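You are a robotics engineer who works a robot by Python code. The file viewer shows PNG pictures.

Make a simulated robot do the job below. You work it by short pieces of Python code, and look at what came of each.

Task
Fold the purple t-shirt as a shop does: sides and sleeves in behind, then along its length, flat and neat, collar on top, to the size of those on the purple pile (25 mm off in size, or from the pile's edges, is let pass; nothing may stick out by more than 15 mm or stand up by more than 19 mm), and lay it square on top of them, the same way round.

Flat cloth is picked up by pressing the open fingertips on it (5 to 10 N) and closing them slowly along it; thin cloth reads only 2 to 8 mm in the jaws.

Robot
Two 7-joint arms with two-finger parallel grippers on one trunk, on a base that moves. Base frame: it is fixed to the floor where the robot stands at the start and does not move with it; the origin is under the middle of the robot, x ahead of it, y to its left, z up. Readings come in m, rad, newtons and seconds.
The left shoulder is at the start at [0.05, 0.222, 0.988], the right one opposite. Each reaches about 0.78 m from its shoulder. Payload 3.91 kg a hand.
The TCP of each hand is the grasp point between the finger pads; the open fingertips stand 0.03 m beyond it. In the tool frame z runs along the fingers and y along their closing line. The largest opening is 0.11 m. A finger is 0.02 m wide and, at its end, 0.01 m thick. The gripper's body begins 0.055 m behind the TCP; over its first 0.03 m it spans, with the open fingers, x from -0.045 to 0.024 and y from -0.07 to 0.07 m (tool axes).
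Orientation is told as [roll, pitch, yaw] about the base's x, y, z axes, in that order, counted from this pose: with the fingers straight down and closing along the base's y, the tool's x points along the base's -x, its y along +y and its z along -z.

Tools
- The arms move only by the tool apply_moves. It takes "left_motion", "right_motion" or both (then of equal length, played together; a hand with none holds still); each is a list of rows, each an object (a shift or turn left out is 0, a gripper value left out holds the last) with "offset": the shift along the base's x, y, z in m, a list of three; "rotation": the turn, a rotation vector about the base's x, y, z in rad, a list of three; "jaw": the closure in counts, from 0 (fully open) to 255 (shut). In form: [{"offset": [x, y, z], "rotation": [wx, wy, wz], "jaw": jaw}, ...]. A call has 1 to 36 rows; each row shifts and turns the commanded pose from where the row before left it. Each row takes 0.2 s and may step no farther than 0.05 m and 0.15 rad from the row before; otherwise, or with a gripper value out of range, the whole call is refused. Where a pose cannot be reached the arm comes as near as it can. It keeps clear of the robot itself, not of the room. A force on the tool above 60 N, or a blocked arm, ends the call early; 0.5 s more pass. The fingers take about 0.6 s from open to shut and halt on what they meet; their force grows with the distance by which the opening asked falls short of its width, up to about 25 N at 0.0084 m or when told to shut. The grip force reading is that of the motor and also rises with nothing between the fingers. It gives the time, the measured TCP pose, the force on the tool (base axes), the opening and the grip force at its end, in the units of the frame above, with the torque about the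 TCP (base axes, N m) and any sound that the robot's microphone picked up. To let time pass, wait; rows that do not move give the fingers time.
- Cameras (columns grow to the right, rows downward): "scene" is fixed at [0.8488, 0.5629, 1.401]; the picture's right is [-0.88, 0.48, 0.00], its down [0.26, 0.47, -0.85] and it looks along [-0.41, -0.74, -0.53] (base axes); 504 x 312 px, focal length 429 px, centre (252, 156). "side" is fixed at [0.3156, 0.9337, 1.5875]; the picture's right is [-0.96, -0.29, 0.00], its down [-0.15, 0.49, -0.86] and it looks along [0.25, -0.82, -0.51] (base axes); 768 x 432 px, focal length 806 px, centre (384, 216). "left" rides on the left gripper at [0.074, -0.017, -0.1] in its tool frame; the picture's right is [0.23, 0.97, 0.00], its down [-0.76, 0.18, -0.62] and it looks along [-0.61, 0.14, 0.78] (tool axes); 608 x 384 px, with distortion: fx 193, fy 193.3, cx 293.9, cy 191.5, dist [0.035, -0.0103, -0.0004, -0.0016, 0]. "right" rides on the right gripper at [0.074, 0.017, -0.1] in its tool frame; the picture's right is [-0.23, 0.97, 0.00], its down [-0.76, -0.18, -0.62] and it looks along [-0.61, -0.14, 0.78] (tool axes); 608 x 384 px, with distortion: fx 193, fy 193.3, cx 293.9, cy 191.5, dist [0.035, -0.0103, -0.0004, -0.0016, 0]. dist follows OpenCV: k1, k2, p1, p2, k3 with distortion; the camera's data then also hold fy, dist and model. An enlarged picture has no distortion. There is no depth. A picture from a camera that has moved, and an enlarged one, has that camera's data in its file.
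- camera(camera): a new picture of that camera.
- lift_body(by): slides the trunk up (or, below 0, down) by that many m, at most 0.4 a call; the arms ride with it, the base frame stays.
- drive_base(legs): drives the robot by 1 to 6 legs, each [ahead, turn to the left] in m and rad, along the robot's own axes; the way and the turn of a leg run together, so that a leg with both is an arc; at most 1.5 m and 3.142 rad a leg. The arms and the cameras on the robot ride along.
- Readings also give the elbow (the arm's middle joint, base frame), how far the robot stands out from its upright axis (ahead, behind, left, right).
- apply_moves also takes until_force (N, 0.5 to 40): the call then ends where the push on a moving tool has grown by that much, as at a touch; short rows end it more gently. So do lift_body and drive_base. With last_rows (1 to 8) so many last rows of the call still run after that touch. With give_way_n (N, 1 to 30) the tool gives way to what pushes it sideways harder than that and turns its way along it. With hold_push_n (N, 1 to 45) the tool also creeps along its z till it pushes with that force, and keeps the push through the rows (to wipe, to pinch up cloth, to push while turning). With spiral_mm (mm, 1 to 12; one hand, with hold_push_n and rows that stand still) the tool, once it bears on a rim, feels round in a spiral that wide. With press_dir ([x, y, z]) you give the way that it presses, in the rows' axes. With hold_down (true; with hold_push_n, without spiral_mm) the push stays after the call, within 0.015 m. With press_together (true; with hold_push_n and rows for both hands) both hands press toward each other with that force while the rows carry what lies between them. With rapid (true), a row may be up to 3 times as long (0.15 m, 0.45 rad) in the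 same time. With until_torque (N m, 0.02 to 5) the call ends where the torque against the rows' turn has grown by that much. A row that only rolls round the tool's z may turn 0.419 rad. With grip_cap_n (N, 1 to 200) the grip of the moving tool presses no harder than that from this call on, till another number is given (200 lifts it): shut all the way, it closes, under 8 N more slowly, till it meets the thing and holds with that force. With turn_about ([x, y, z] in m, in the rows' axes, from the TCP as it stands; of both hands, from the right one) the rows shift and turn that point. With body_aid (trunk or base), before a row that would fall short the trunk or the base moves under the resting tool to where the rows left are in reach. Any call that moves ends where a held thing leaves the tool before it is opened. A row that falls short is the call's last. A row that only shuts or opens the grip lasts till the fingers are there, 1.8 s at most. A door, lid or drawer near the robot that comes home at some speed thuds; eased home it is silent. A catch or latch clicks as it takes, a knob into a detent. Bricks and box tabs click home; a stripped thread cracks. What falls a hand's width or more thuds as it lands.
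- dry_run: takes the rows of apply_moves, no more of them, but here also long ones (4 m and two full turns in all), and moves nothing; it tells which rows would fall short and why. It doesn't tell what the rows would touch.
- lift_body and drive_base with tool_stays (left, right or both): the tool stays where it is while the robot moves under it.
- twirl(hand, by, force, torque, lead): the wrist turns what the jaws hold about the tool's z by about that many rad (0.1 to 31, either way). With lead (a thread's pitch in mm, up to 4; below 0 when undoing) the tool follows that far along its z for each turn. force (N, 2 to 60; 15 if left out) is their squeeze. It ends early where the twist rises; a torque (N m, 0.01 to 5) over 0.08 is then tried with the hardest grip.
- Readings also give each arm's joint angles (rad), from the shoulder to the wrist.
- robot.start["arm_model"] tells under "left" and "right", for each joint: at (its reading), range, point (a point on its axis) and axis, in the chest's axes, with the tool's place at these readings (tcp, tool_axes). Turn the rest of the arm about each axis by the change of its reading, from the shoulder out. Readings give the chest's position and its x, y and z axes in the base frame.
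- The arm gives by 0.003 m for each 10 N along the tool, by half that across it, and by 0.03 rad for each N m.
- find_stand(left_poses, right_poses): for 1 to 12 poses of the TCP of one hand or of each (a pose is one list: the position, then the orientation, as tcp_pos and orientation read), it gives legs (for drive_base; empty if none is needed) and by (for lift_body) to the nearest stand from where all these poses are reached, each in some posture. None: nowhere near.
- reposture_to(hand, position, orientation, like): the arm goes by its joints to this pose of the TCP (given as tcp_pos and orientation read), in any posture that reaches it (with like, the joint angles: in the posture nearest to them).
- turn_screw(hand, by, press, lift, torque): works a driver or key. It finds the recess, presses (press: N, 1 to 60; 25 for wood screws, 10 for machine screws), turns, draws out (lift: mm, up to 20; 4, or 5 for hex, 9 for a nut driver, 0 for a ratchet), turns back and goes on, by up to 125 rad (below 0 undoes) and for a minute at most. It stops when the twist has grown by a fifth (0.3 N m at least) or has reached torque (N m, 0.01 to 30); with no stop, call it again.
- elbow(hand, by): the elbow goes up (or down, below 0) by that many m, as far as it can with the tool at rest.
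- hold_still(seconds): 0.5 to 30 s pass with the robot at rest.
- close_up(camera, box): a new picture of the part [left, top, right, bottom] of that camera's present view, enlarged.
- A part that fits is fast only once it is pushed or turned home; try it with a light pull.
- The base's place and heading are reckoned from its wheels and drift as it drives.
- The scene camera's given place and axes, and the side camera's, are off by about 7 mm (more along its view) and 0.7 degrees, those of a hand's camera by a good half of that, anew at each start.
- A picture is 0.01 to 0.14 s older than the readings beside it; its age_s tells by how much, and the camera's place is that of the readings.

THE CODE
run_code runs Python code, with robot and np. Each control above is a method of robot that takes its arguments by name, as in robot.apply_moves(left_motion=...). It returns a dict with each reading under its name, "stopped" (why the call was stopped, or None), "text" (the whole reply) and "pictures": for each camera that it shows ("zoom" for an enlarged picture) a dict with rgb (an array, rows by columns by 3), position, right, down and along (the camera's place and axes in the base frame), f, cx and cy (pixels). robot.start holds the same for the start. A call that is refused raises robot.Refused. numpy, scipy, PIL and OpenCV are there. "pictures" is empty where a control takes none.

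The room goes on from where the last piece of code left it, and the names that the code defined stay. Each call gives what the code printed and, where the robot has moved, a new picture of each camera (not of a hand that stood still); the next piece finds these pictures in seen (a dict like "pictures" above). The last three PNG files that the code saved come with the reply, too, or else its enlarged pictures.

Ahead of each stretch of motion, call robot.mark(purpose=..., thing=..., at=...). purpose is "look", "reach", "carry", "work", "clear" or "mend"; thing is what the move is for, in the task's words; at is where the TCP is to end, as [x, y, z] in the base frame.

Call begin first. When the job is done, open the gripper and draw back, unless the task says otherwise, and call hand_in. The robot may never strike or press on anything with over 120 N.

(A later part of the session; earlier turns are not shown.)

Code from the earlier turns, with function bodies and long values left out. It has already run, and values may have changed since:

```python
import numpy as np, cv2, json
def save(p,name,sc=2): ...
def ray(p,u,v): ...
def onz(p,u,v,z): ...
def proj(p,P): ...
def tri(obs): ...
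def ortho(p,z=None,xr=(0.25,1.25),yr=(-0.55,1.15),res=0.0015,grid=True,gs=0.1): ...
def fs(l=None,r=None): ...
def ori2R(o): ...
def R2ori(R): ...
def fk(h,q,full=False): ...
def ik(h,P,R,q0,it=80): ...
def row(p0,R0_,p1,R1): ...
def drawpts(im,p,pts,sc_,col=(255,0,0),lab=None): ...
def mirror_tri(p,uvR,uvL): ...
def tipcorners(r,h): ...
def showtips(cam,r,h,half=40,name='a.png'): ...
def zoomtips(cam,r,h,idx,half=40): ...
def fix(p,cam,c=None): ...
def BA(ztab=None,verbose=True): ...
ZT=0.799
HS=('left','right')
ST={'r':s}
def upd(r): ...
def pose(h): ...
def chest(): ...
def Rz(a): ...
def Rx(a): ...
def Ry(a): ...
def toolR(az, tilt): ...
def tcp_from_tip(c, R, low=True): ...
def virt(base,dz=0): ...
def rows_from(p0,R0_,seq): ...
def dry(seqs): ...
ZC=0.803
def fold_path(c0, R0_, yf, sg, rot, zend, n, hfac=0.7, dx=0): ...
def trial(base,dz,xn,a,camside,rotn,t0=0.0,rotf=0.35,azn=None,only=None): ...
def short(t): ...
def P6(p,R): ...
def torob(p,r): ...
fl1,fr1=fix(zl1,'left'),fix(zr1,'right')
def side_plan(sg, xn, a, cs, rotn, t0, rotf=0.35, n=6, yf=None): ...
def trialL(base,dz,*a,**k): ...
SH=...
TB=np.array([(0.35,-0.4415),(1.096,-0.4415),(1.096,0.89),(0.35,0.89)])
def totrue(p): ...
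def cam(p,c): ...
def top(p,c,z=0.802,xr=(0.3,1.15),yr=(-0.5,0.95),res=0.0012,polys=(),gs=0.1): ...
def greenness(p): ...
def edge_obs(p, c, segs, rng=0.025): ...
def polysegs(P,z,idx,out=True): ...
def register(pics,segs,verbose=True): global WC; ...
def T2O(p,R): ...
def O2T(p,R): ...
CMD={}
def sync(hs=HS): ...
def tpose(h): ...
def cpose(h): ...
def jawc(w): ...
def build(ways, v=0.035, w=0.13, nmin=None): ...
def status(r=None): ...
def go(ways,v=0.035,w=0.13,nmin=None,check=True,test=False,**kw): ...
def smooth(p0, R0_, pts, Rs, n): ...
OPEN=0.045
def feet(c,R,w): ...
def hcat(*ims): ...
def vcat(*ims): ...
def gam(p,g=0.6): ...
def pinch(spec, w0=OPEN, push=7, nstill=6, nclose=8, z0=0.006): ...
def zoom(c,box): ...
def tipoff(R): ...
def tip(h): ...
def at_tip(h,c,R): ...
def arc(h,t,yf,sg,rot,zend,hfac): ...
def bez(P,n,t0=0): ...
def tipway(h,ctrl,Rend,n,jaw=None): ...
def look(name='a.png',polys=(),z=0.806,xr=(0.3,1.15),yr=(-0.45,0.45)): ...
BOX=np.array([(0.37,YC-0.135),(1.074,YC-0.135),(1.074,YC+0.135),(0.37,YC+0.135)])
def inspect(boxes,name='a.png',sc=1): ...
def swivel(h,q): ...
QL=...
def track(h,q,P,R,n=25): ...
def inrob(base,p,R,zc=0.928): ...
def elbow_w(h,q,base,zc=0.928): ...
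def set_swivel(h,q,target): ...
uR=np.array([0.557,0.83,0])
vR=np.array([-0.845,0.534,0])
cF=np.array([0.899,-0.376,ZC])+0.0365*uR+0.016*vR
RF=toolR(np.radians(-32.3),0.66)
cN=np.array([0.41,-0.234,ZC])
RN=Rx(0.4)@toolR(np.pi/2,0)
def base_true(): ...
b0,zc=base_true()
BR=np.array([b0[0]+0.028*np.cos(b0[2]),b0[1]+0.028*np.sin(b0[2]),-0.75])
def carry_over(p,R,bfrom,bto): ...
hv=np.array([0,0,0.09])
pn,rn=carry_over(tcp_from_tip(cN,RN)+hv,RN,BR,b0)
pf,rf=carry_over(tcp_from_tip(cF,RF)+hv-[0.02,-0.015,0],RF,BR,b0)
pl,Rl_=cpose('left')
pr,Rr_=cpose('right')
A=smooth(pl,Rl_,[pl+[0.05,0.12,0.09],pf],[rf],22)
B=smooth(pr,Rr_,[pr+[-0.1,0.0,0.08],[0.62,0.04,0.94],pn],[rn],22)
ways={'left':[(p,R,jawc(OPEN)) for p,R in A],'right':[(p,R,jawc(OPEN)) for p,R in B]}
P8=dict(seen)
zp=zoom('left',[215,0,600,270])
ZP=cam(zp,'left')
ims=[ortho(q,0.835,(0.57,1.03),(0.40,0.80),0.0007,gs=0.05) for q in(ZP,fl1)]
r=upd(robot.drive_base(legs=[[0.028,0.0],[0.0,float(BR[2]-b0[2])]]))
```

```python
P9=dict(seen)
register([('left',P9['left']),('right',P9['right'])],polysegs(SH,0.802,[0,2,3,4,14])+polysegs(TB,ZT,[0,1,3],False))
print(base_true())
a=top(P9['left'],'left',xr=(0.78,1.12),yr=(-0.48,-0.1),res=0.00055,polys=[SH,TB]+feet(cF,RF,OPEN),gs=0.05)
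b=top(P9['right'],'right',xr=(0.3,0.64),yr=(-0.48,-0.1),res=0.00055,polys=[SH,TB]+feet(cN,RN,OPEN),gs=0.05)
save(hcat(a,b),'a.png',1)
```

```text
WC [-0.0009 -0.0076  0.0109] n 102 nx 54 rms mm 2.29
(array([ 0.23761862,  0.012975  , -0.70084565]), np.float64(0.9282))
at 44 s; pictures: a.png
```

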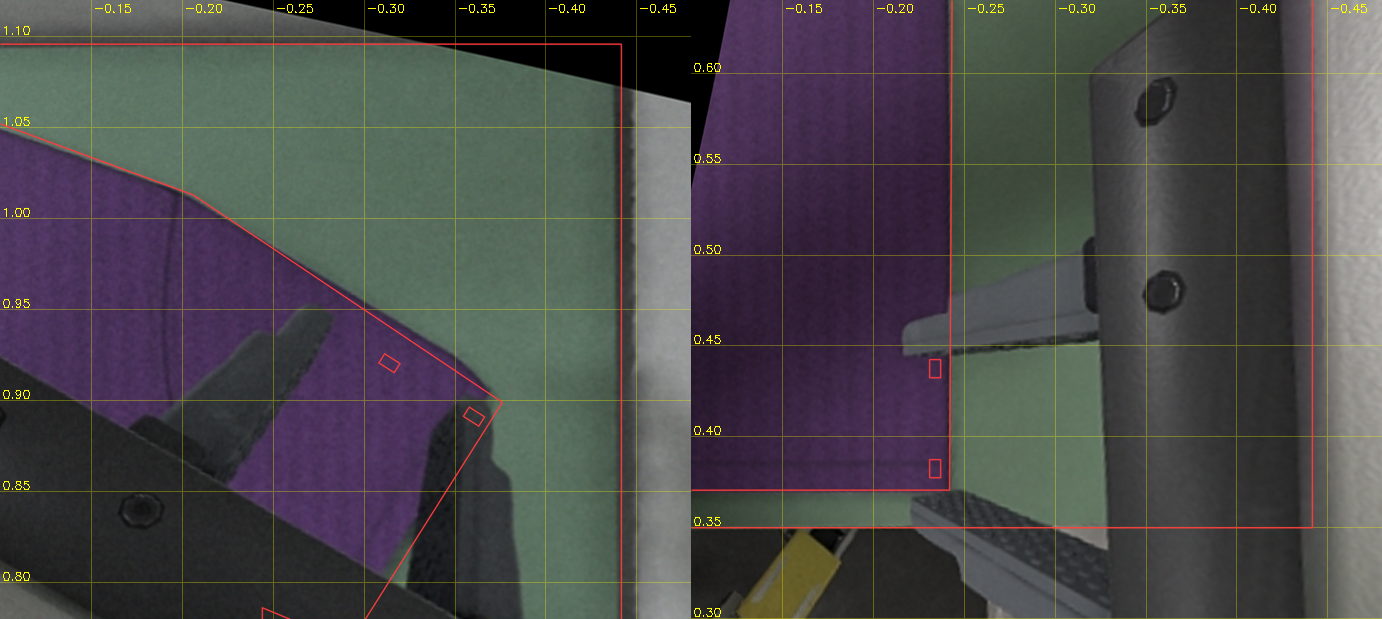

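```python
cF=np.array([0.899,-0.376,ZC])+0.040*uR+0.016*vR;RF=toolR(np.radians(-32.3),0.68);cN=np.array([0.408,-0.233,ZC])
YFR=-0.133
TO={'left':tipoff(RF),'right':tipoff(RN)}
G0={'left':(cF+0.02*uR,RF),'right':(cN+[0.02,0,0],RN)}
def arc2(h,t,yend,zend,hgt,rot):
    c0,R0_=G0[h];a=np.pi*t
    c=np.array([c0[0],c0[1]+(yend-c0[1])*(1-np.cos(a))/2,c0[2]+hgt*np.sin(a)+(zend-c0[2])*t])
    return at_tip(h,c,Rx(np.sign(c0[1]-yend)*rot*t)@R0_)
ts=np.linspace(0,1,7)
t=dry({'left':[T2O(*at_tip('left',cF,RF))]+[T2O(*arc2('left',t,0.02,0.832,0.125,0.2)) for t in ts],'right':[T2O(*at_tip('right',cN,RN))]+[T2O(*arc2('right',t,-0.108,0.822,0.042,0.4)) for t in ts]})
print(t)
if 'every' in t:
    robot.mark(purpose='reach',thing='right side and sleeve of the purple t-shirt',at=[float(x) for x in T2O(tcp_from_tip(cF,RF),RF)[0]])
    r=pinch({'left':(cF,RF,0.020*uR),'right':(cN,RN,[0.020,0,0])},nstill=5)
    Z=inspect([('left',[215,100,375,230]),('right',[215,100,375,230])])
```

```text
every row is in reach
t 46.2 stopped None chest [0.2382, 0.0205, 0.9277]
left tcp [ 0.8977 -0.3282  0.8384] err [-0.  -0.3  0.4] 0.003 F [-1.9, -0.4, -1.5] w 0.0446 0.0 elbow [0.657, -0.015, 1.001] q [1.859, 0.143, -2.169, 0.677, -1.389, 0.915, 0.716]
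right tcp [ 0.4078 -0.234   0.842 ] err [-0.1  2.4  1.9] 0.009 F [0.7, 1.5, 2.3] w 0.0446 0.3 elbow [0.157, -0.407, 1.123] q [2.487, 0.59, -2.269, 2.15, -0.541, 1.014, -1.319]
["left joints allow a turn about the tool's z of: [3.665, -2.269]", "right joints allow a turn about the tool's z of: [4.538, -2.094]", 'the right forearm leant on something, up to 28 N', 'stops so far: 1']
t 49.4 stopped None chest [0.2367, 0.0204, 0.928]
left tcp [ 0.9069 -0.3126  0.8316] err [0. 0. 0.] 0.0 F [-3.2, -0.5, 8.7] w 0.0036 24.8 elbow [0.667, 0.001, 1.003] q [1.869, 0.206, -2.189, 0.761, -1.422, 0.869, 0.756]
right tcp [ 0.4266 -0.2344  0.8334] err [0. 0. 0.] 0.0 F [-0.8, 1.2, 5.2] w 0.0 19.1 elbow [0.179, -0.407, 1.119] q [2.428, 0.536, -2.257, 2.089, -0.553, 0.991, -1.319]
["left joints allow a turn about the tool's z of: [3.665, -2.269]", "right joints allow a turn about the tool's z of: [4.712, -2.094]", 'the right forearm leant on something, up to 42 N', 'hardest press of base, trunk or arm so far: 40 N', 'stops so far: 1']
left tip [ 0.9174 -0.3192  0.8028]
right tip [ 0.4268 -0.2313  0.8022]
at 50 s; hardest press of base, trunk or arm so far: 40 N; pictures: scene, right, left, side, a.png
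```

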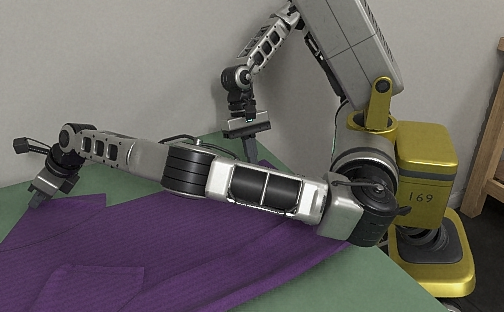

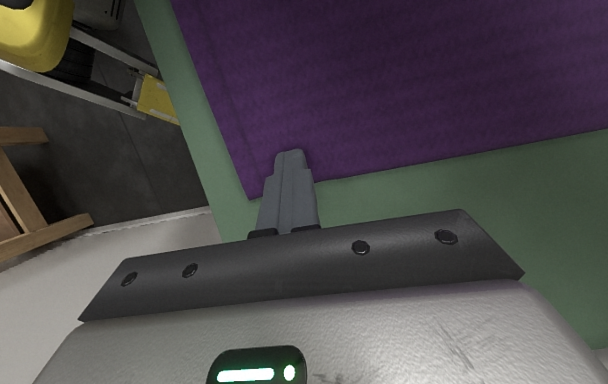

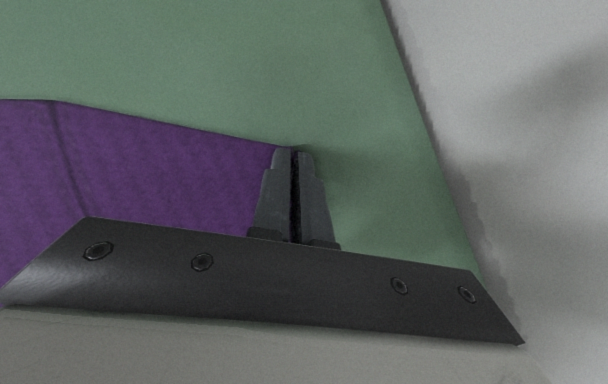

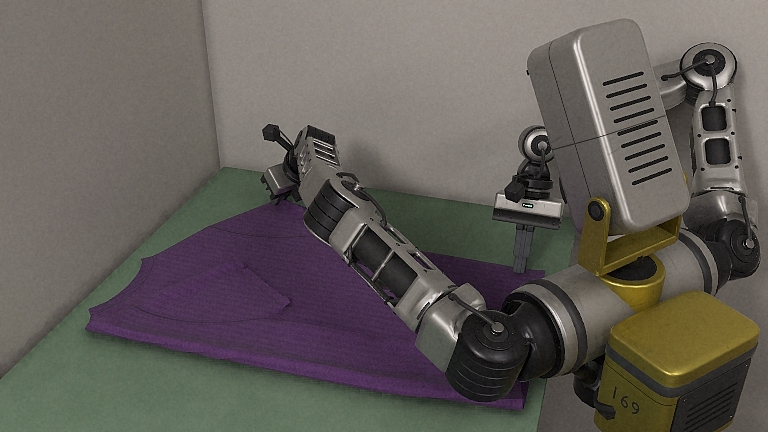

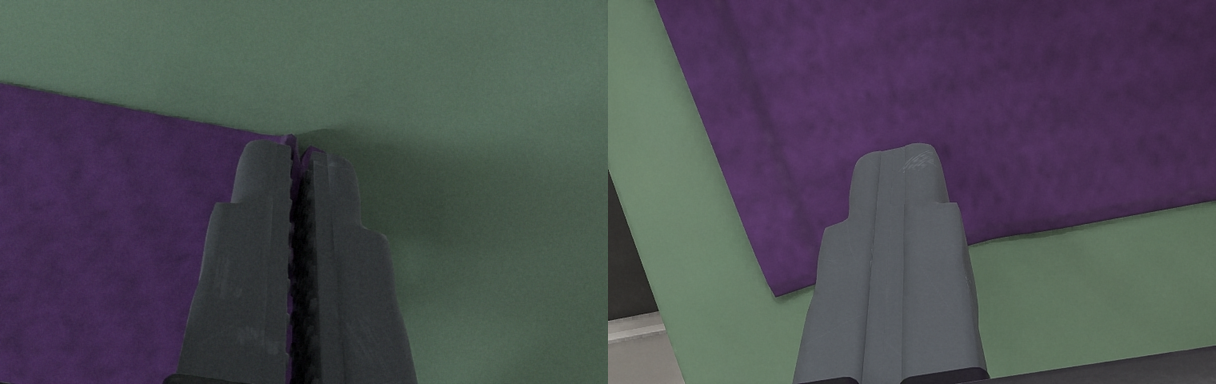

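```python
def set_q3(h,q,target):
    P,R=fk(h,q)
    for _ in range(200):
        d=target-q[2]
        if abs(d)<0.003: break
        p,r_,pts,axs=fk(h,q,True);J=np.vstack([np.cross(axs,p-pts).T,axs.T]);n=np.linalg.svd(J)[2][-1]
        q,e=ik(h,P,R,q+n*np.clip(d/n[2],-0.05,0.05))
    return q
b1,zc=base_true();qr=np.array(ST['r']['right_joint angles']);print(b1,'model elbow now',elbow_w('right',qr,b1,zc),'free',elbow_w('right',set_q3('right',qr,-2.2),b1,zc))
for xn in(0.41,0.44):
  for t0 in(0.4,0.15,0,-0.2,-0.35):
    R=Rx(t0)@toolR(np.pi/2,0);p=tcp_from_tip([xn,-0.232,ZC],R)
    q,e=track('right',qr,*inrob(b1,p,R,zc))
    print(xn,t0,'minnorm',np.round(elbow_w('right',q,b1,zc),3),np.round(q,2),[round(elbow_w('right',set_q3('right',q,v),b1,zc)[1],3) for v in(-2.25,-2.15,-2.05)])
```

```text
[ 0.23559247  0.01535296 -0.70070461] model elbow now [ 0.18048255 -0.41027415  1.11908909] free [ 0.17969179 -0.41966668  1.10773799]
0.41 0.4 minnorm [ 0.164 -0.413  1.119] [ 2.46  0.58 -2.27  2.14 -0.56  1.   -1.32] [np.float64(-0.417), np.float64(-0.432), np.float64(-0.444)]
0.41 0.15 minnorm [ 0.182 -0.367  1.16 ] [ 2.6   0.41 -2.28  2.19 -0.64  0.95 -1.15] [np.float64(-0.374), np.float64(-0.396), np.float64(-0.414)]
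0.41 0 minnorm [ 0.191 -0.337  1.179] [ 2.67  0.31 -2.29  2.21 -0.7   0.95 -1.07] [np.float64(-0.349), np.float64(-0.375), np.float64(-0.397)]
0.41 -0.2 minnorm [ 0.203 -0.291  1.198] [ 2.76  0.16 -2.28  2.23 -0.75  0.95 -0.96] [np.float64(-0.304), np.float64(-0.338), np.float64(-0.366)]
0.41 -0.35 minnorm [ 0.214 -0.25   1.207] [ 2.83  0.03 -2.25  2.23 -0.77  0.96 -0.87] [np.float64(-0.25), np.float64(-0.295), np.float64(-0.331)]
0.44 0.4 minnorm [ 0.192 -0.409  1.117] [ 2.4   0.51 -2.24  2.03 -0.54  1.01 -1.33] [np.float64(-0.407), np.float64(-0.423), np.float64(-0.436)]
0.44 0.15 minnorm [ 0.208 -0.362  1.157] [ 2.54  0.34 -2.26  2.08 -0.63  0.97 -1.17] [np.float64(-0.365), np.float64(-0.387), np.float64(-0.406)]
0.44 0 minnorm [ 0.215 -0.333  1.174] [ 2.61  0.24 -2.28  2.1  -0.68  0.97 -1.1 ] [np.float64(-0.341), np.float64(-0.367), np.float64(-0.389)]
0.44 -0.2 minnorm [ 0.226 -0.289  1.192] [ 2.7   0.11 -2.28  2.11 -0.74  0.97 -0.99] [np.float64(-0.3), np.float64(-0.333), np.float64(-0.36)]
0.44 -0.35 minnorm [ 0.237 -0.248  1.2  ] [ 2.77 -0.02 -2.26  2.12 -0.77  0.98 -0.9 ] [np.float64(-0.254), np.float64(-0.295), np.float64(-0.329)]
at 50 s; hardest press of base, trunk or arm so far: 40 N; pictures: none, as the robot has not moved
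```

```python
RN=toolR(np.pi/2,0);cN=np.array([0.41,-0.2305,ZC])
p,R=cpose('right');c=p+R@TO['right']
W=[(*at_tip('right',c+[0,0.002,0.008],Rx(-0.13)@R),255),(*at_tip('right',c+[-0.006,0.003,0.018],Rx(-0.26)@R),jawc(OPEN)),(tcp_from_tip(cN,RN)+[0,0,0.02],RN,jawc(OPEN))]
robot.mark(purpose='mend',thing='right side of the purple t-shirt',at=[float(x) for x in T2O(tcp_from_tip(cN,RN),RN)[0]])
r=go({'right':W},w=0.15)
```

```text
t 50.7 stopped None chest [0.2378, 0.0183, 0.9279]
left tcp [ 0.9085 -0.3139  0.8316] err [ 1.6 -1.3  0. ] 0.003 F [-3.0, -0.2, 11.4] w 0.0036 25.0 elbow [0.667, 0.002, 1.004] q [1.873, 0.206, -2.189, 0.761, -1.424, 0.871, 0.757]
right tcp [ 0.411  -0.2315  0.8495] err [ 1.  -1.1 -3.5] 0.01 F [0.2, -1.3, 0.1] w 0.045 0.0 elbow [0.184, -0.358, 1.163] q [2.601, 0.391, -2.173, 2.185, -0.754, 1.077, -0.998]
["right joints allow a turn about the tool's z of: [4.538, -2.269]", 'the right forearm leant on something, up to 24 N', 'hardest press of base, trunk or arm so far: 40 N', 'stops so far: 1']
at 51 s; hardest press of base, trunk or arm so far: 40 N; pictures: scene, right, side
```

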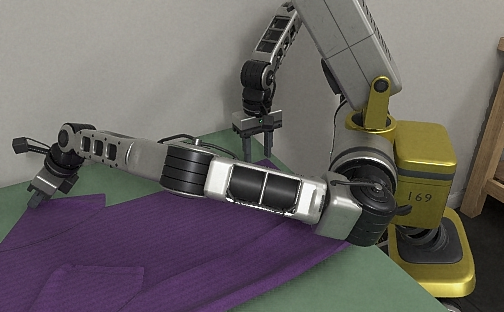

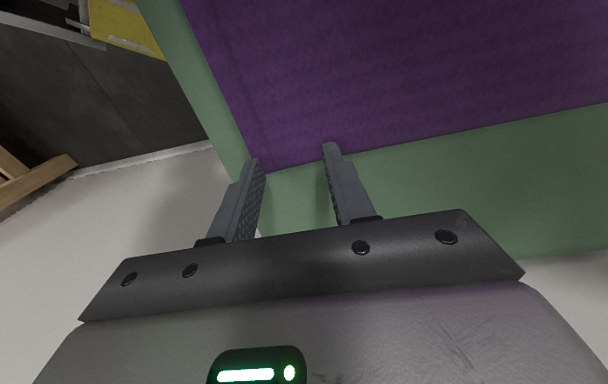

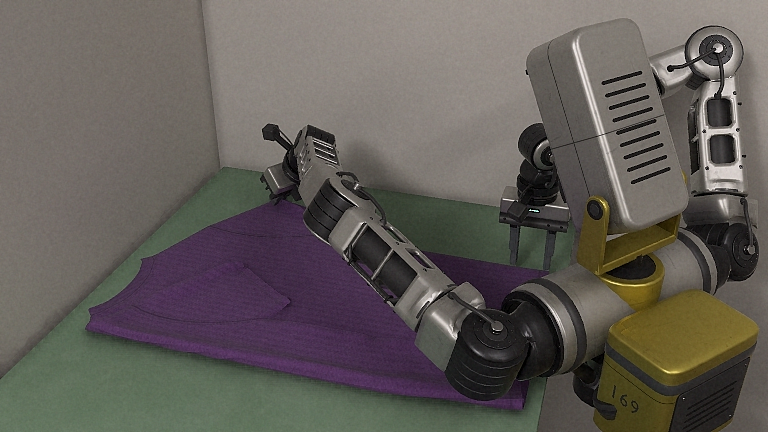

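```python
sync(['right'])
def set_qi(h,q,i,target):
    P,R=fk(h,q)
    for _ in range(200):
        d=target-q[i]
        if abs(d)<0.003: break
        p,r_,pts,axs=fk(h,q,True);J=np.vstack([np.cross(axs,p-pts).T,axs.T]);n=np.linalg.svd(J)[2][-1]
        q,e=ik(h,P,R,q+n*np.clip(d/n[i],-0.05,0.05))
    return q
b1,zc=base_true();qr=np.array(ST['r']['right_joint angles']);print(swivel('right',qr))
for xn in(0.41,0.44):
  for t0 in(0,-0.15,-0.3):
    R=Rx(t0)@toolR(np.pi/2,0);p=tcp_from_tip([xn,-0.232,ZC],R)
    q,e=track('right',qr,*inrob(b1,p,R,zc))
    print(xn,t0,'minnorm',np.round(elbow_w('right',q,b1,zc),3),np.round(q,2),'q1:',[float(round(elbow_w('right',set_qi('right',q,0,v),b1,zc)[1],3)) for v in(2.55,2.48,2.4)],'sw38',round(elbow_w('right',set_swivel('right',q,38),b1,zc)[1],3))
```

```text
49.125072212795466
0.41 0 minnorm [ 0.194 -0.363  1.162] [ 2.59  0.37 -2.2   2.22 -0.8   1.02 -0.97] q1: [-0.372, -0.388, -0.403] sw38 -0.4
0.41 -0.15 minnorm [ 0.203 -0.334  1.179] [ 2.65  0.27 -2.2   2.23 -0.85  1.03 -0.89] q1: [-0.36, -0.376, -0.392] sw38 -0.395
0.41 -0.3 minnorm [ 0.217 -0.296  1.193] [ 2.71  0.15 -2.18  2.24 -0.87  1.05 -0.8 ] q1: [-0.341, -0.357, -0.374] sw38 -0.384
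0.44 0 minnorm [ 0.218 -0.358  1.158] [ 2.53  0.3  -2.19  2.1  -0.79  1.04 -1.  ] q1: [-0.353, -0.371, -0.388] sw38 -0.396
0.44 -0.15 minnorm [ 0.226 -0.33   1.173] [ 2.59  0.21 -2.2   2.11 -0.84  1.05 -0.92] q1: [-0.342, -0.36, -0.378] sw38 -0.389
0.44 -0.3 minnorm [ 0.239 -0.293  1.186] [ 2.66  0.09 -2.19  2.12 -0.87  1.07 -0.83] q1: [-0.324, -0.342, -0.36] sw38 -0.377
at 51 s; hardest press of base, trunk or arm so far: 40 N; pictures: none, as the robot has not moved
```

```python
cN=np.array([0.42,-0.2305,ZC])
robot.mark(purpose='mend',thing='right side of the purple t-shirt',at=[float(x) for x in T2O(tcp_from_tip(cN,RN),RN)[0]])
r=pinch({'right':(cN,RN,[0.020,0,0])},push=8,nstill=6,z0=0.004)
Z=inspect([('left',[215,100,375,230]),('right',[215,100,375,230])])
```

```text
t 52.0 stopped None chest [0.2377, 0.0184, 0.9279]
left tcp [ 0.9085 -0.3139  0.8316] err [ 1.6 -1.3  0. ] 0.003 F [-3.4, 0.1, 11.8] w 0.0036 25.0 elbow [0.667, 0.002, 1.004] q [1.873, 0.206, -2.189, 0.761, -1.424, 0.871, 0.759]
right tcp [ 0.4204 -0.2313  0.8367] err [ 0.4 -0.8 -0.3] 0.007 F [0.5, -0.4, 0.3] w 0.045 0.2 elbow [0.198, -0.357, 1.161] q [2.569, 0.356, -2.187, 2.176, -0.791, 1.03, -0.977]
["right joints allow a turn about the tool's z of: [4.538, -2.269]", 'hardest press of base, trunk or arm so far: 40 N', 'stops so far: 1']
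t 55.4 stopped None chest [0.2375, 0.0185, 0.928]
left tcp [ 0.9085 -0.3138  0.8316] err [ 1.6 -1.2  0. ] 0.004 F [-3.2, -0.4, 11.3] w 0.0036 24.8 elbow [0.667, 0.001, 1.004] q [1.871, 0.206, -2.189, 0.761, -1.424, 0.869, 0.757]
right tcp [ 0.4402 -0.2309  0.8322] err [0. 0. 0.] 0.0 F [-1.4, -1.3, 8.4] w 0.0076 3.3 elbow [0.217, -0.355, 1.156] q [2.52, 0.309, -2.182, 2.105, -0.799, 1.035, -0.986]
["right joints allow a turn about the tool's z of: [4.538, -2.269]", 'hardest press of base, trunk or arm so far: 40 N', 'stops so far: 1']
right tip [ 0.4403 -0.2309  0.8022]
at 55 s; hardest press of base, trunk or arm so far: 40 N; pictures: scene, right, side, a.png
```

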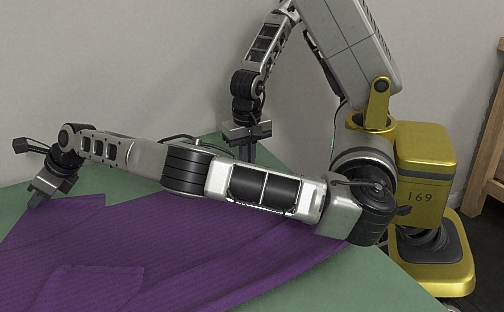

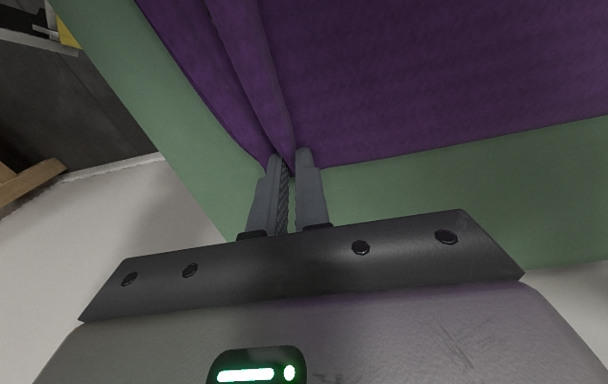

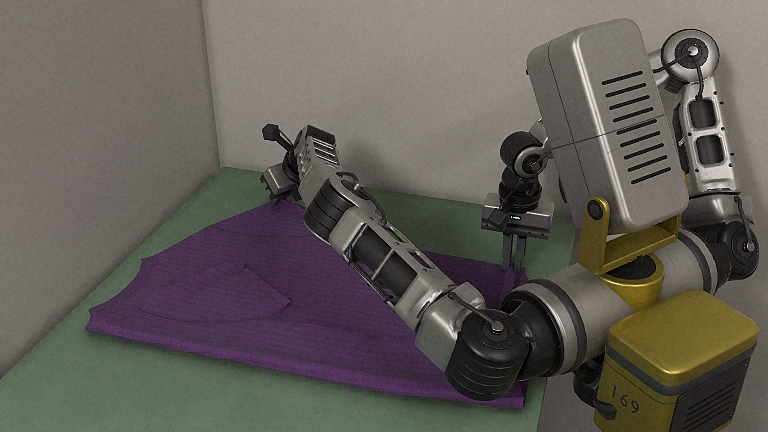

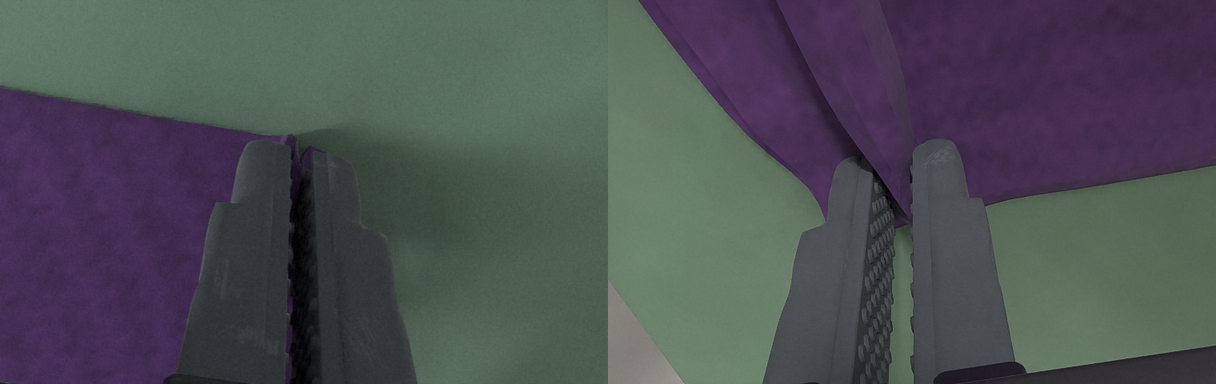

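```python
sync()
CMD['left']=(CMD['left'][0]-[0,0,0.007],CMD['left'][1]);CMD['right']=(CMD['right'][0]-[0,0,0.003],CMD['right'][1])
TO={'left':tipoff(RF),'right':tipoff(RN)}
G0={h:(tip(h),tpose(h)[1]) for h in HS}
ts=np.linspace(0,1,19)[1:]
ways={'left':[arc2('left',t,0.020,0.835,0.125,0.15) for t in ts],'right':[arc2('right',t,-0.098,0.824,0.042,0.35) for t in ts]}
robot.mark(purpose='work',thing='right side and sleeve of the purple t-shirt',at=[float(x) for x in T2O(*ways['left'][-1])[0]])
r=go(ways)
if r:
    print(tip('left'),tip('right'));sync()
    BOX=np.array([(0.37,-0.134),(1.074,-0.134),(1.074,0.14),(0.37,0.14)])
    pl=robot.camera(camera='left')['pictures']['left'];pr=robot.camera(camera='right')['pictures']['right']
    save(hcat(top(pl,'left',0.808,(0.7,1.12),(-0.25,0.2),0.0006,[BOX],0.05),top(pr,'right',0.808,(0.3,0.72),(-0.25,0.2),0.0006,[BOX],0.05)),'a.png',1)
    look('b.png',[BOX],z=0.812)
```

```text
t 57.5 stopped stopped in row 1 (right hand): the arm was blocked; the commanded pose is now the measured one chest [0.2385, 0.0179, 0.927]
left tcp [ 0.9088 -0.3144  0.8318] err [0. 0. 0.] 0.0 F [-2.7, 0.8, 1.4] w 0.0036 25.1 elbow [0.667, 0.002, 1.004] q [1.876, 0.208, -2.189, 0.764, -1.426, 0.871, 0.759]
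right tcp [ 0.4412 -0.2313  0.8331] err [0. 0. 0.] 0.0 F [0.1, 1.0, 0.1] w 0.0072 2.9 elbow [0.221, -0.392, 1.12] q [2.356, 0.401, -2.007, 2.103, -0.958, 1.185, -0.853]
["left joints allow a turn about the tool's z of: [3.665, -2.269]", "right joints allow a turn about the tool's z of: [4.538, -2.269]", 'the right forearm leant on something, up to 23 N', 'hardest press of base, trunk or arm so far: 40 N', 'stops so far: 2', 'stopped in row 1 (right hand): the arm was blocked; the commanded pose is now the measured one']
[ 0.91936887 -0.32103192  0.80305682] [ 0.44135516 -0.23131105  0.80310037]
at 58 s; hardest press of base, trunk or arm so far: 40 N; pictures: scene, side, a.png, b.png
```

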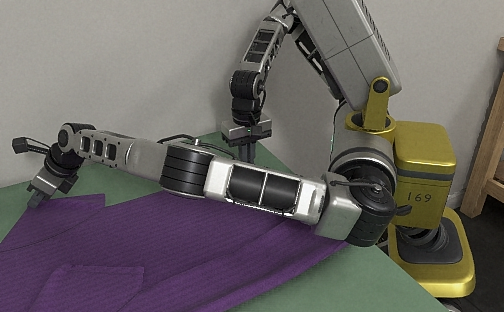

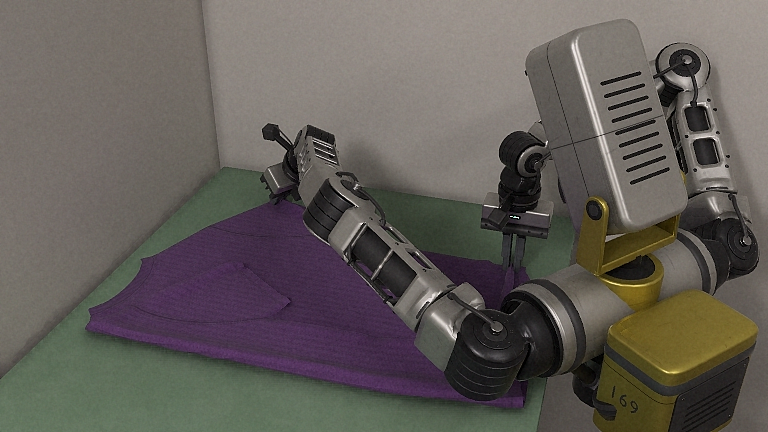

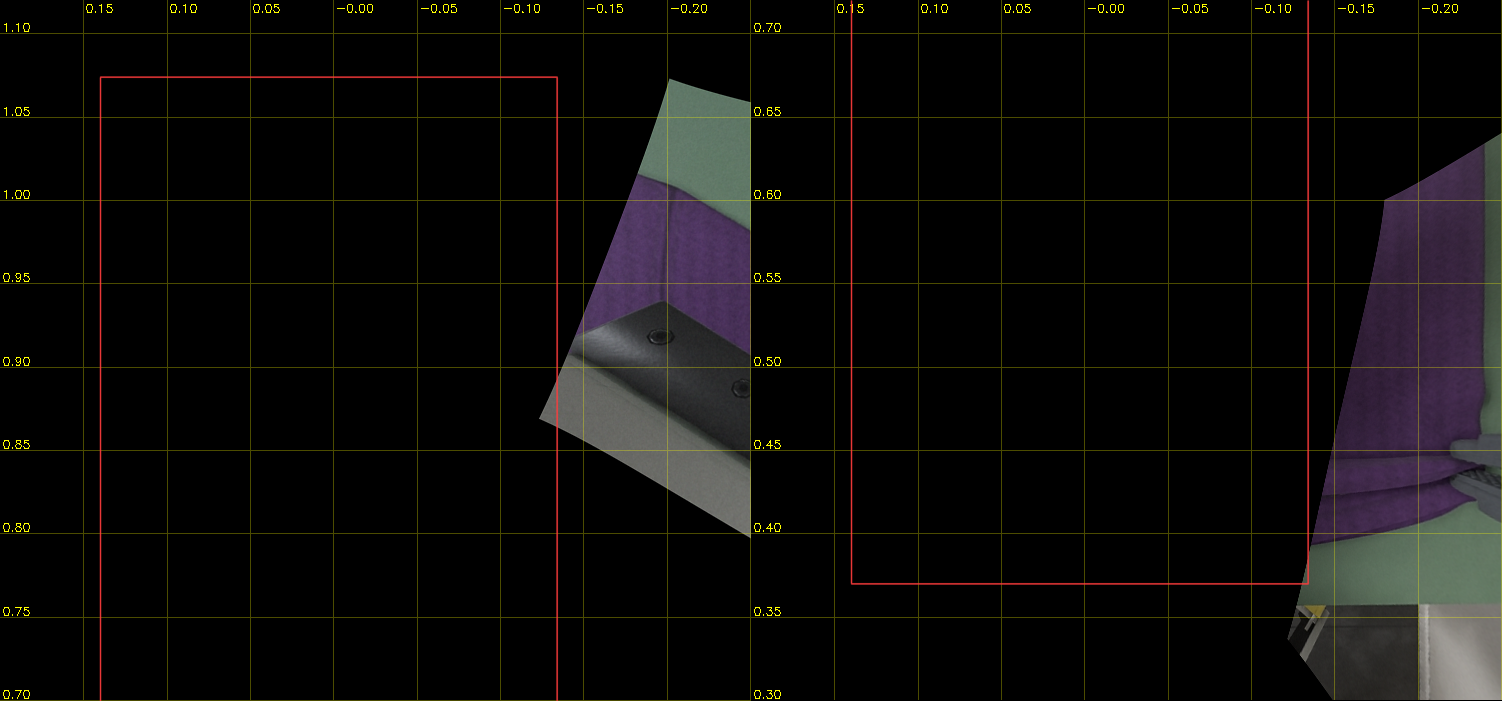

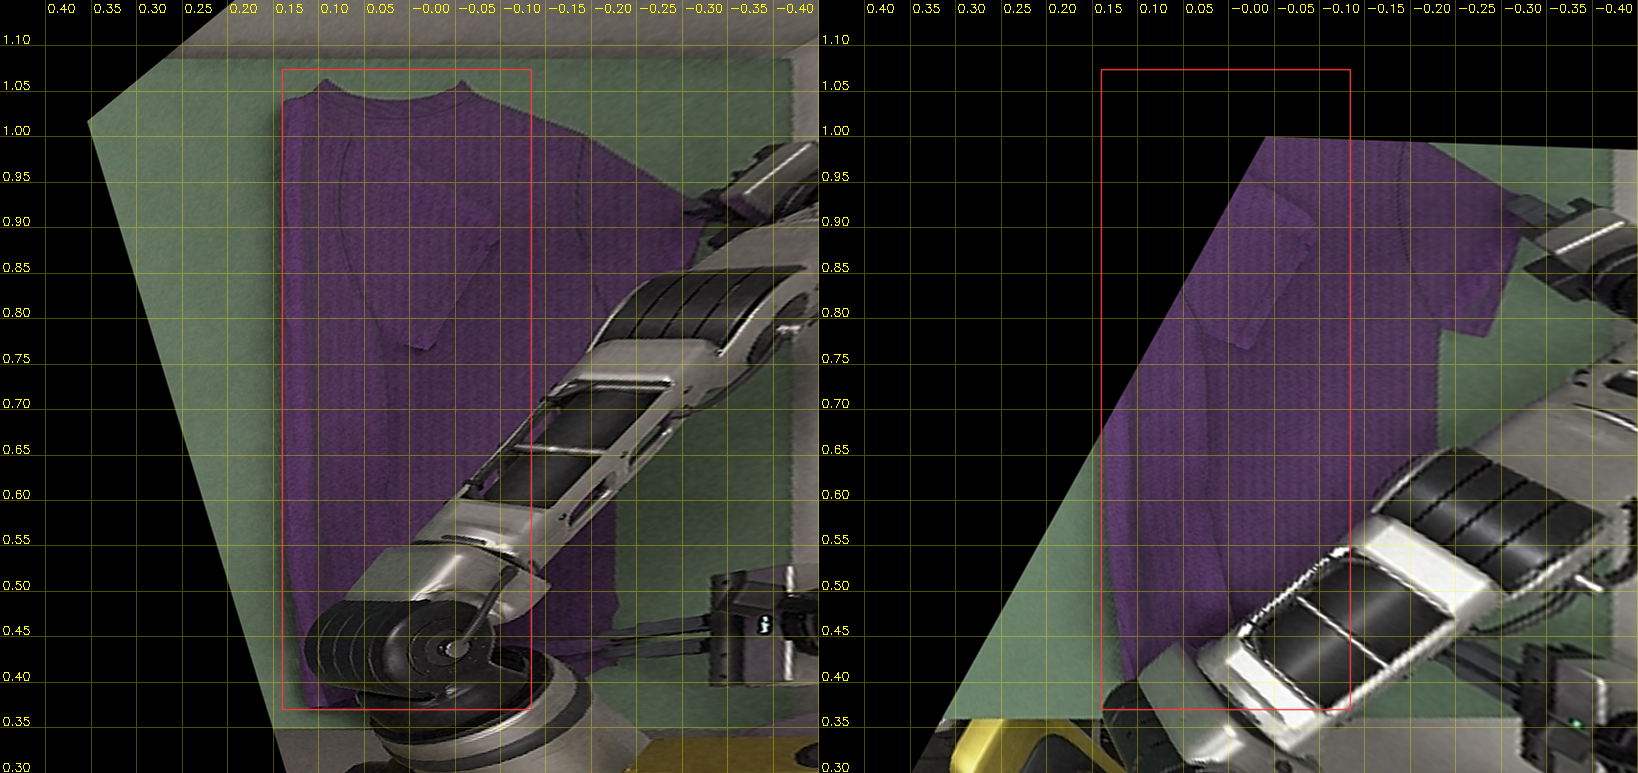

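```python
def sim(h,way,q=None):
    b,zc=base_true();q=np.array(ST['r'][h+'_joint angles']) if q is None else q;out=[]
    for x in way:
        q,e=track(h,q,*inrob(b,x[0],x[1],zc),n=4);out.append((q.copy(),e,elbow_w(h,q,b,zc),swivel(h,q),fk(h,q,True)[2][3]))
    return out
def simprint(h,way,q=None,step=3):
    S=sim(h,way,q)
    for q,e,el,sw,elr in S[::-1][::step][::-1]: print('  ',np.round(q,2),'e%.4f'%e,'elbow',np.round(el,3),'sw %d'%sw,'rob',np.round(elr,2))
print('tilted, from the posture before');simprint('right',ways['right'],np.array([2.52,0.309,-2.182,2.105,-0.799,1.035,-0.986]),6)
G0={h:(tip(h),tpose(h)[1]) for h in HS}
ways={'left':[arc2('left',t,0.020,0.835,0.125,0.15) for t in ts],'right':[arc2('right',t,-0.098,0.824,0.042,0.0) for t in ts]}
print('upright, from now');simprint('right',ways['right'])
print('left');simprint('left',ways['left'],step=6)
print('mirror of left fold end',np.round(fk('left',np.array(QL[4]),True)[2][3],2))
```

```text
tilted, from the posture before
   [ 2.65  0.2  -2.06  2.06 -0.7   1.16 -0.9 ] e0.0000 elbow [ 0.219 -0.316  1.183] sw 56 rob [ 0.2  -0.26  0.26]
   [ 2.74 -0.03 -1.91  1.98 -0.61  1.2  -0.76] e0.0000 elbow [ 0.243 -0.246  1.198] sw 67 rob [ 0.17 -0.19  0.27]
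   [ 2.8  -0.23 -1.86  1.94 -0.6   1.17 -0.64] e0.0000 elbow [ 0.267 -0.188  1.193] sw 74 rob [ 0.15 -0.13  0.27]
upright, from now
   [ 2.39  0.4  -1.96  2.07 -0.89  1.24 -0.86] e0.0000 elbow [ 0.22  -0.391  1.128] sw 37 rob [ 0.25 -0.32  0.2 ]
   [ 2.43  0.35 -1.9   2.05 -0.83  1.26 -0.82] e0.0000 elbow [ 0.226 -0.377  1.14 ] sw 39 rob [ 0.24 -0.31  0.21]
   [ 2.46  0.27 -1.84  2.03 -0.77  1.26 -0.76] e0.0000 elbow [ 0.238 -0.357  1.15 ] sw 42 rob [ 0.24 -0.28  0.22]
   [ 2.48  0.18 -1.8   2.02 -0.74  1.22 -0.69] e0.0000 elbow [ 0.254 -0.335  1.157] sw 45 rob [ 0.24 -0.26  0.23]
   [ 2.48  0.1  -1.78  2.02 -0.74  1.17 -0.63] e0.0000 elbow [ 0.269 -0.317  1.159] sw 47 rob [ 0.24 -0.23  0.23]
   [ 2.47  0.06 -1.8   2.04 -0.76  1.11 -0.6 ] e0.0000 elbow [ 0.279 -0.309  1.157] sw 48 rob [ 0.24 -0.22  0.23]
left
   [ 2.19  0.49 -2.17  1.1  -1.4   0.99  0.74] e0.0001 elbow [0.674 0.101 1.074] sw 29 rob [0.28 0.35 0.15]
   [ 2.49  1.04 -2.25  1.58 -1.51  1.04  0.66] e0.0001 elbow [0.663 0.27  1.049] sw 10 rob [0.16 0.47 0.12]
   [ 2.51  1.46 -2.36  1.81 -1.73  0.96  0.58] e0.0000 elbow [0.639 0.35  0.957] sw -1 rob [0.09 0.52 0.03]
mirror of left fold end [0.2  0.17 0.25]
at 58 s; hardest press of base, trunk or arm so far: 40 N; pictures: none, as the robot has not moved
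```

```python
sync()
def near_arc(t):
    c0,R=G0['right'];u=0.55*t+0.45*(1-np.cos(np.pi*t))/2
    return (*at_tip('right',[c0[0],c0[1]+(-0.098-c0[1])*u,c0[2]+0.042*np.sin(np.pi*t**0.85)+(0.824-c0[2])*t],R),255)
ways={'left':[arc2('left',t,0.020,0.835,0.125,0.15) for t in ts],'right':[near_arc(t) for t in ts]}
robot.mark(purpose='work',thing='right side and sleeve of the purple t-shirt',at=[float(x) for x in T2O(*ways['left'][-1])[0]])
r=go({h:ways[h][:7] for h in ways})
ok=r and not r['stopped'] and 'leant' not in r['text'] and r['right_gripper_width']>0.001
if ok:
    r=go({h:ways[h][7:] for h in ways})
    print(tip('left'),tip('right'));sync()
    pl=robot.camera(camera='left')['pictures']['left'];pr=robot.camera(camera='right')['pictures']['right']
    save(hcat(top(pl,'left',0.808,(0.7,1.12),(-0.25,0.2),0.0006,[BOX],0.05),top(pr,'right',0.808,(0.3,0.72),(-0.25,0.2),0.0006,[BOX],0.05)),'a.png',1)
    look('b.png',[BOX],z=0.812)
```

```text
t 60.0 stopped None chest [0.2386, 0.018, 0.9271]
left tcp [ 0.9087 -0.1986  0.9604] err [-0.1  1.9 -0.8] 0.006 F [-1.1, -2.5, -5.1] w 0.0036 24.8 elbow [0.679, 0.131, 1.077] q [2.236, 0.588, -2.152, 1.199, -1.431, 1.012, 0.731]
right tcp [ 0.4408 -0.1831  0.8829] err [-0.4 -0.   0.2] 0.002 F [0.4, -0.2, 0.4] w 0.004 24.8 elbow [0.227, -0.363, 1.145] q [2.443, 0.314, -1.868, 2.04, -0.801, 1.267, -0.794]
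["left joints allow a turn about the tool's z of: [3.665, -2.269]", "right joints allow a turn about the tool's z of: [4.363, -2.618]", 'hardest press of base, trunk or arm so far: 40 N', 'stops so far: 2']
t 63.3 stopped None chest [0.2387, 0.0179, 0.9272]
left tcp [0.9085 0.0322 0.8612] err [-0.3  1.4 -1.2] 0.006 F [-1.0, -1.9, -0.3] w 0.0036 24.7 elbow [0.644, 0.351, 0.95] q [2.339, 1.475, -2.164, 1.81, -1.744, 0.984, 0.572]
right tcp [ 0.441  -0.0976  0.8543] err [-0.2  0.4  0.3] 0.002 F [0.4, 0.2, 0.3] w 0.004 25.2 elbow [0.277, -0.305, 1.157] q [2.464, 0.056, -1.796, 2.035, -0.763, 1.117, -0.593]
["left joints allow a turn about the tool's z of: [3.491, -2.443]", "right joints allow a turn about the tool's z of: [1.222, -2.793]", 'hardest press of base, trunk or arm so far: 40 N', 'stops so far: 2']
[0.91900024 0.021488   0.83369451] [ 0.44113139 -0.09760475  0.82430013]
at 63 s; hardest press of base, trunk or arm so far: 40 N; pictures: scene, right, left, side, a.png, b.png
```

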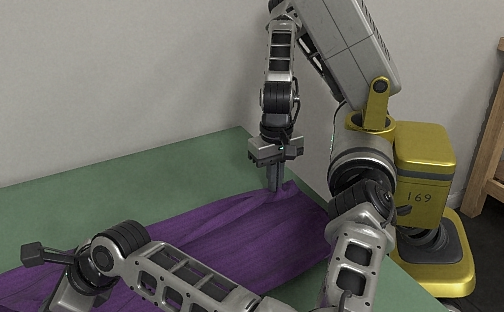

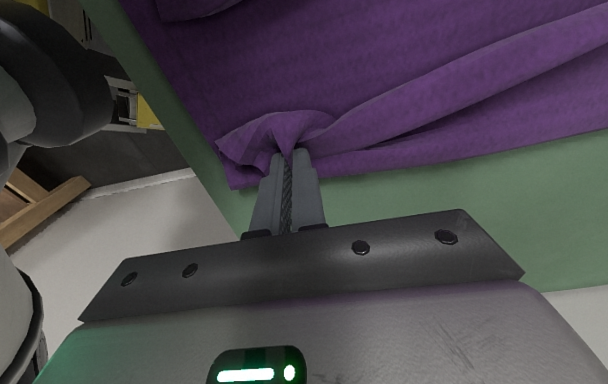

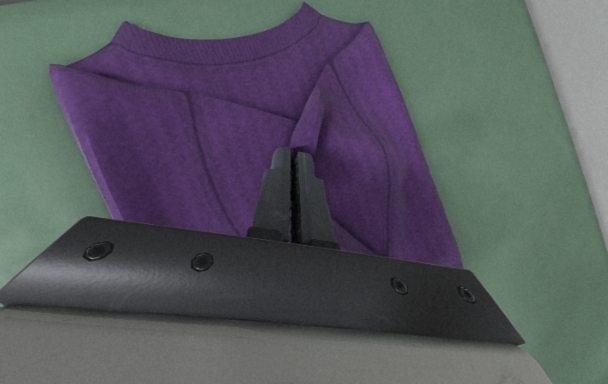

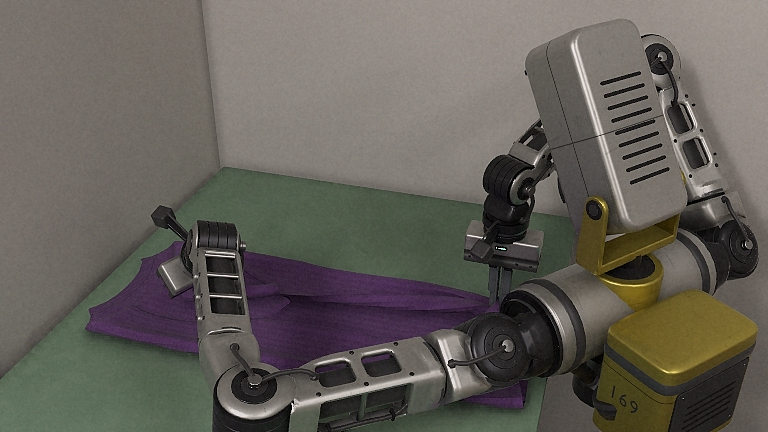

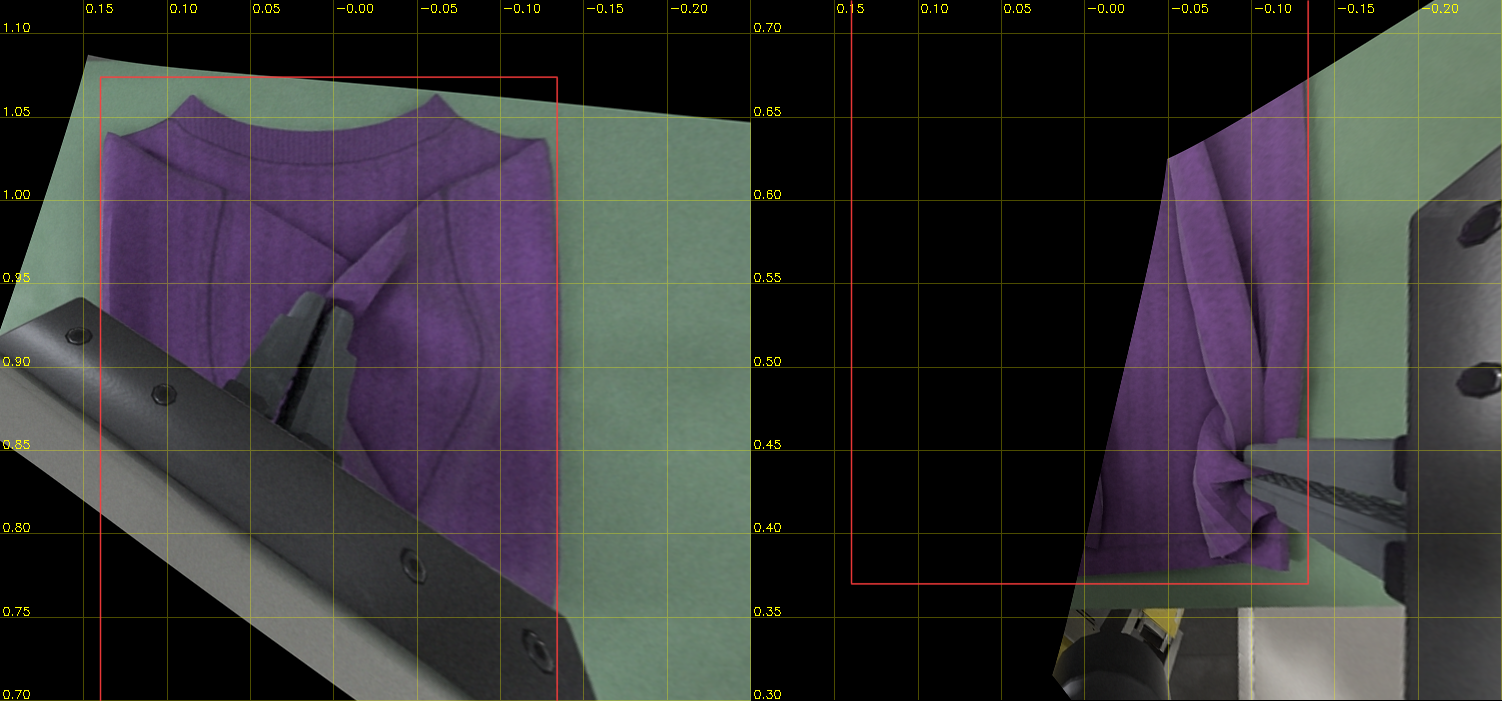

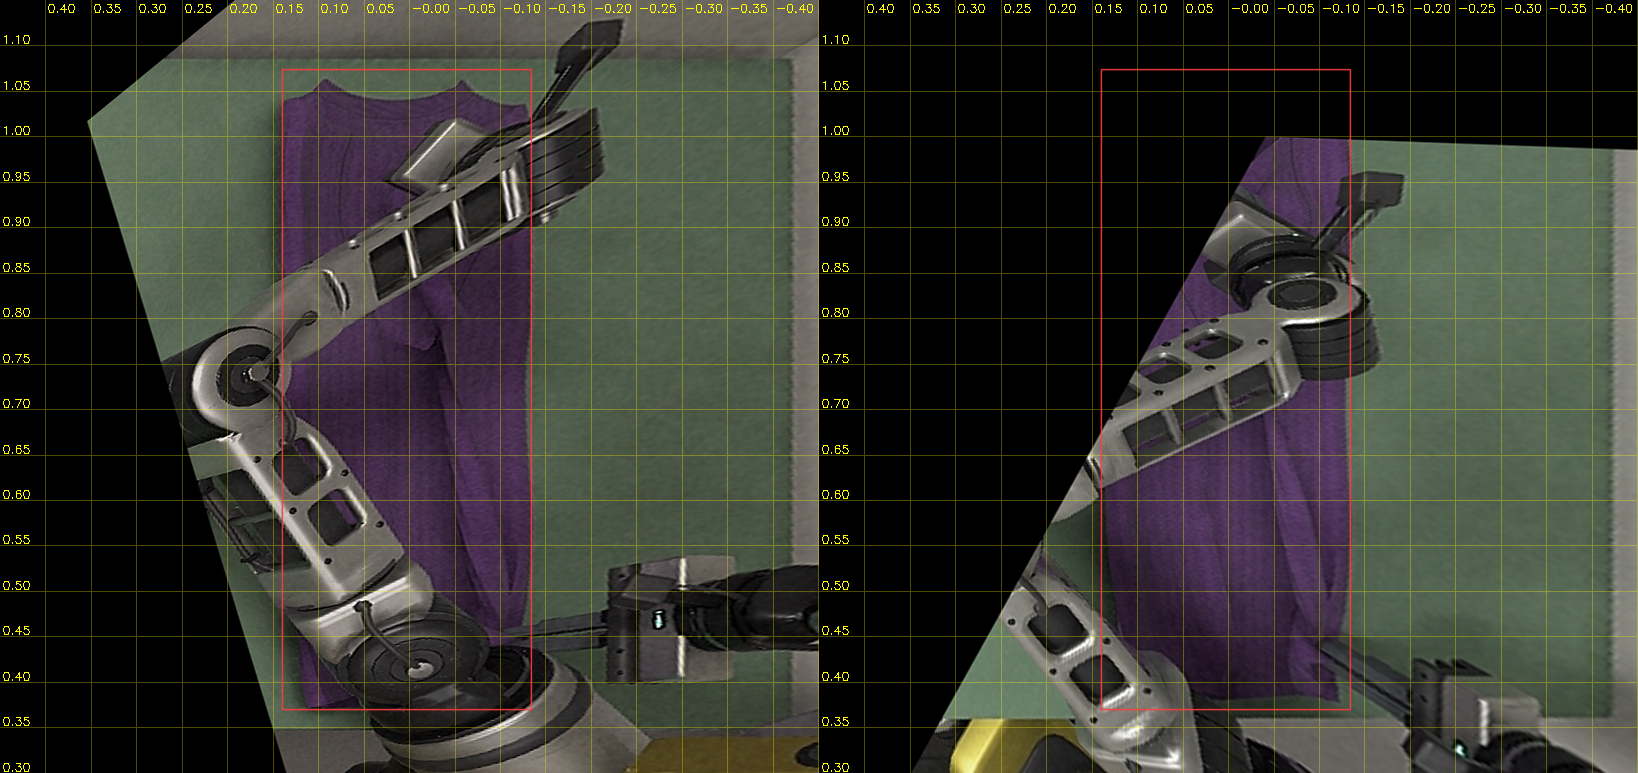

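```python
pl,Rl_=cpose('left');cl=pl+Rl_@TO['left'];pr,Rr_=cpose('right');cr=pr+Rr_@TO['right']
Wl=[(*at_tip('left',cl-[0,0,0.002],Rl_),jawc(0.03)),(*at_tip('left',cl+[0,0,0.004],Rl_),jawc(0.04))]
Wr=[(*at_tip('right',cr+[-0.004,-0.002,-0.001],Rr_),jawc(0.03)),(*at_tip('right',cr+[-0.002,-0.008,-0.008],Rr_),jawc(0.06))]
Rs=toolR(np.radians(-60.6),0);hov=np.array([0.885,-0.015,0.865])+[0,0,0.03]
p0,R0_=Wl[-1][:2];n=10
Wl+=[(p,R,jawc(0.075) if i>2 else None) for i,(p,R) in enumerate(smooth(p0,R0_,[p0+[0,0,0.05],hov],[Rs],n))]
c0=cr+[-0.002,-0.008,-0.008];c1=np.array([0.425,-0.028,0.8135])
for i in range(n):
    t=(i+1)/n;c=c0+(c1-c0)*t;c[2]=0.8135+0.003*max(0,1-3*t)
    Wr.append((*at_tip('right',c,Rx(0.36*t)@Rr_),None))
simprint('right',Wr);simprint('left',Wl,step=6)
robot.mark(purpose='work',thing='hem of the purple t-shirt, smoothed flat',at=[float(x) for x in T2O(*Wr[-1][:2])[0]])
go({'left':Wl,'right':Wr},nmin=[2,2]+[1]*n,test=True)
```

```text
[ 2.44  0.08 -1.81  2.07 -0.78  1.07 -0.59] e0.0000 elbow [ 0.28  -0.318  1.152] sw 47 rob [ 0.25 -0.23  0.23]
   [ 2.4   0.09 -1.79  2.09 -0.76  1.   -0.58] e0.0000 elbow [ 0.284 -0.326  1.144] sw 44 rob [ 0.25 -0.23  0.22]
   [ 2.36  0.1  -1.76  2.11 -0.75  0.92 -0.57] e0.0000 elbow [ 0.289 -0.334  1.136] sw 42 rob [ 0.26 -0.23  0.21]
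   [ 2.31  0.1  -1.74  2.14 -0.74  0.83 -0.55] e0.0000 elbow [ 0.295 -0.34   1.126] sw 39 rob [ 0.27 -0.23  0.2 ]
   [ 2.36  1.24 -2.13  1.53 -1.41  1.3   0.21] e0.0002 elbow [0.664 0.305 0.999] sw 0 rob [0.14 0.5  0.07]
   [ 2.2   0.83 -2.13  1.11 -1.17  1.69 -0.17] e0.0001 elbow [0.69  0.194 1.044] sw 15 rob [0.23 0.43 0.12]
14 rows: every row is in reach
at 63 s; hardest press of base, trunk or arm so far: 40 N; pictures: scene, side
```

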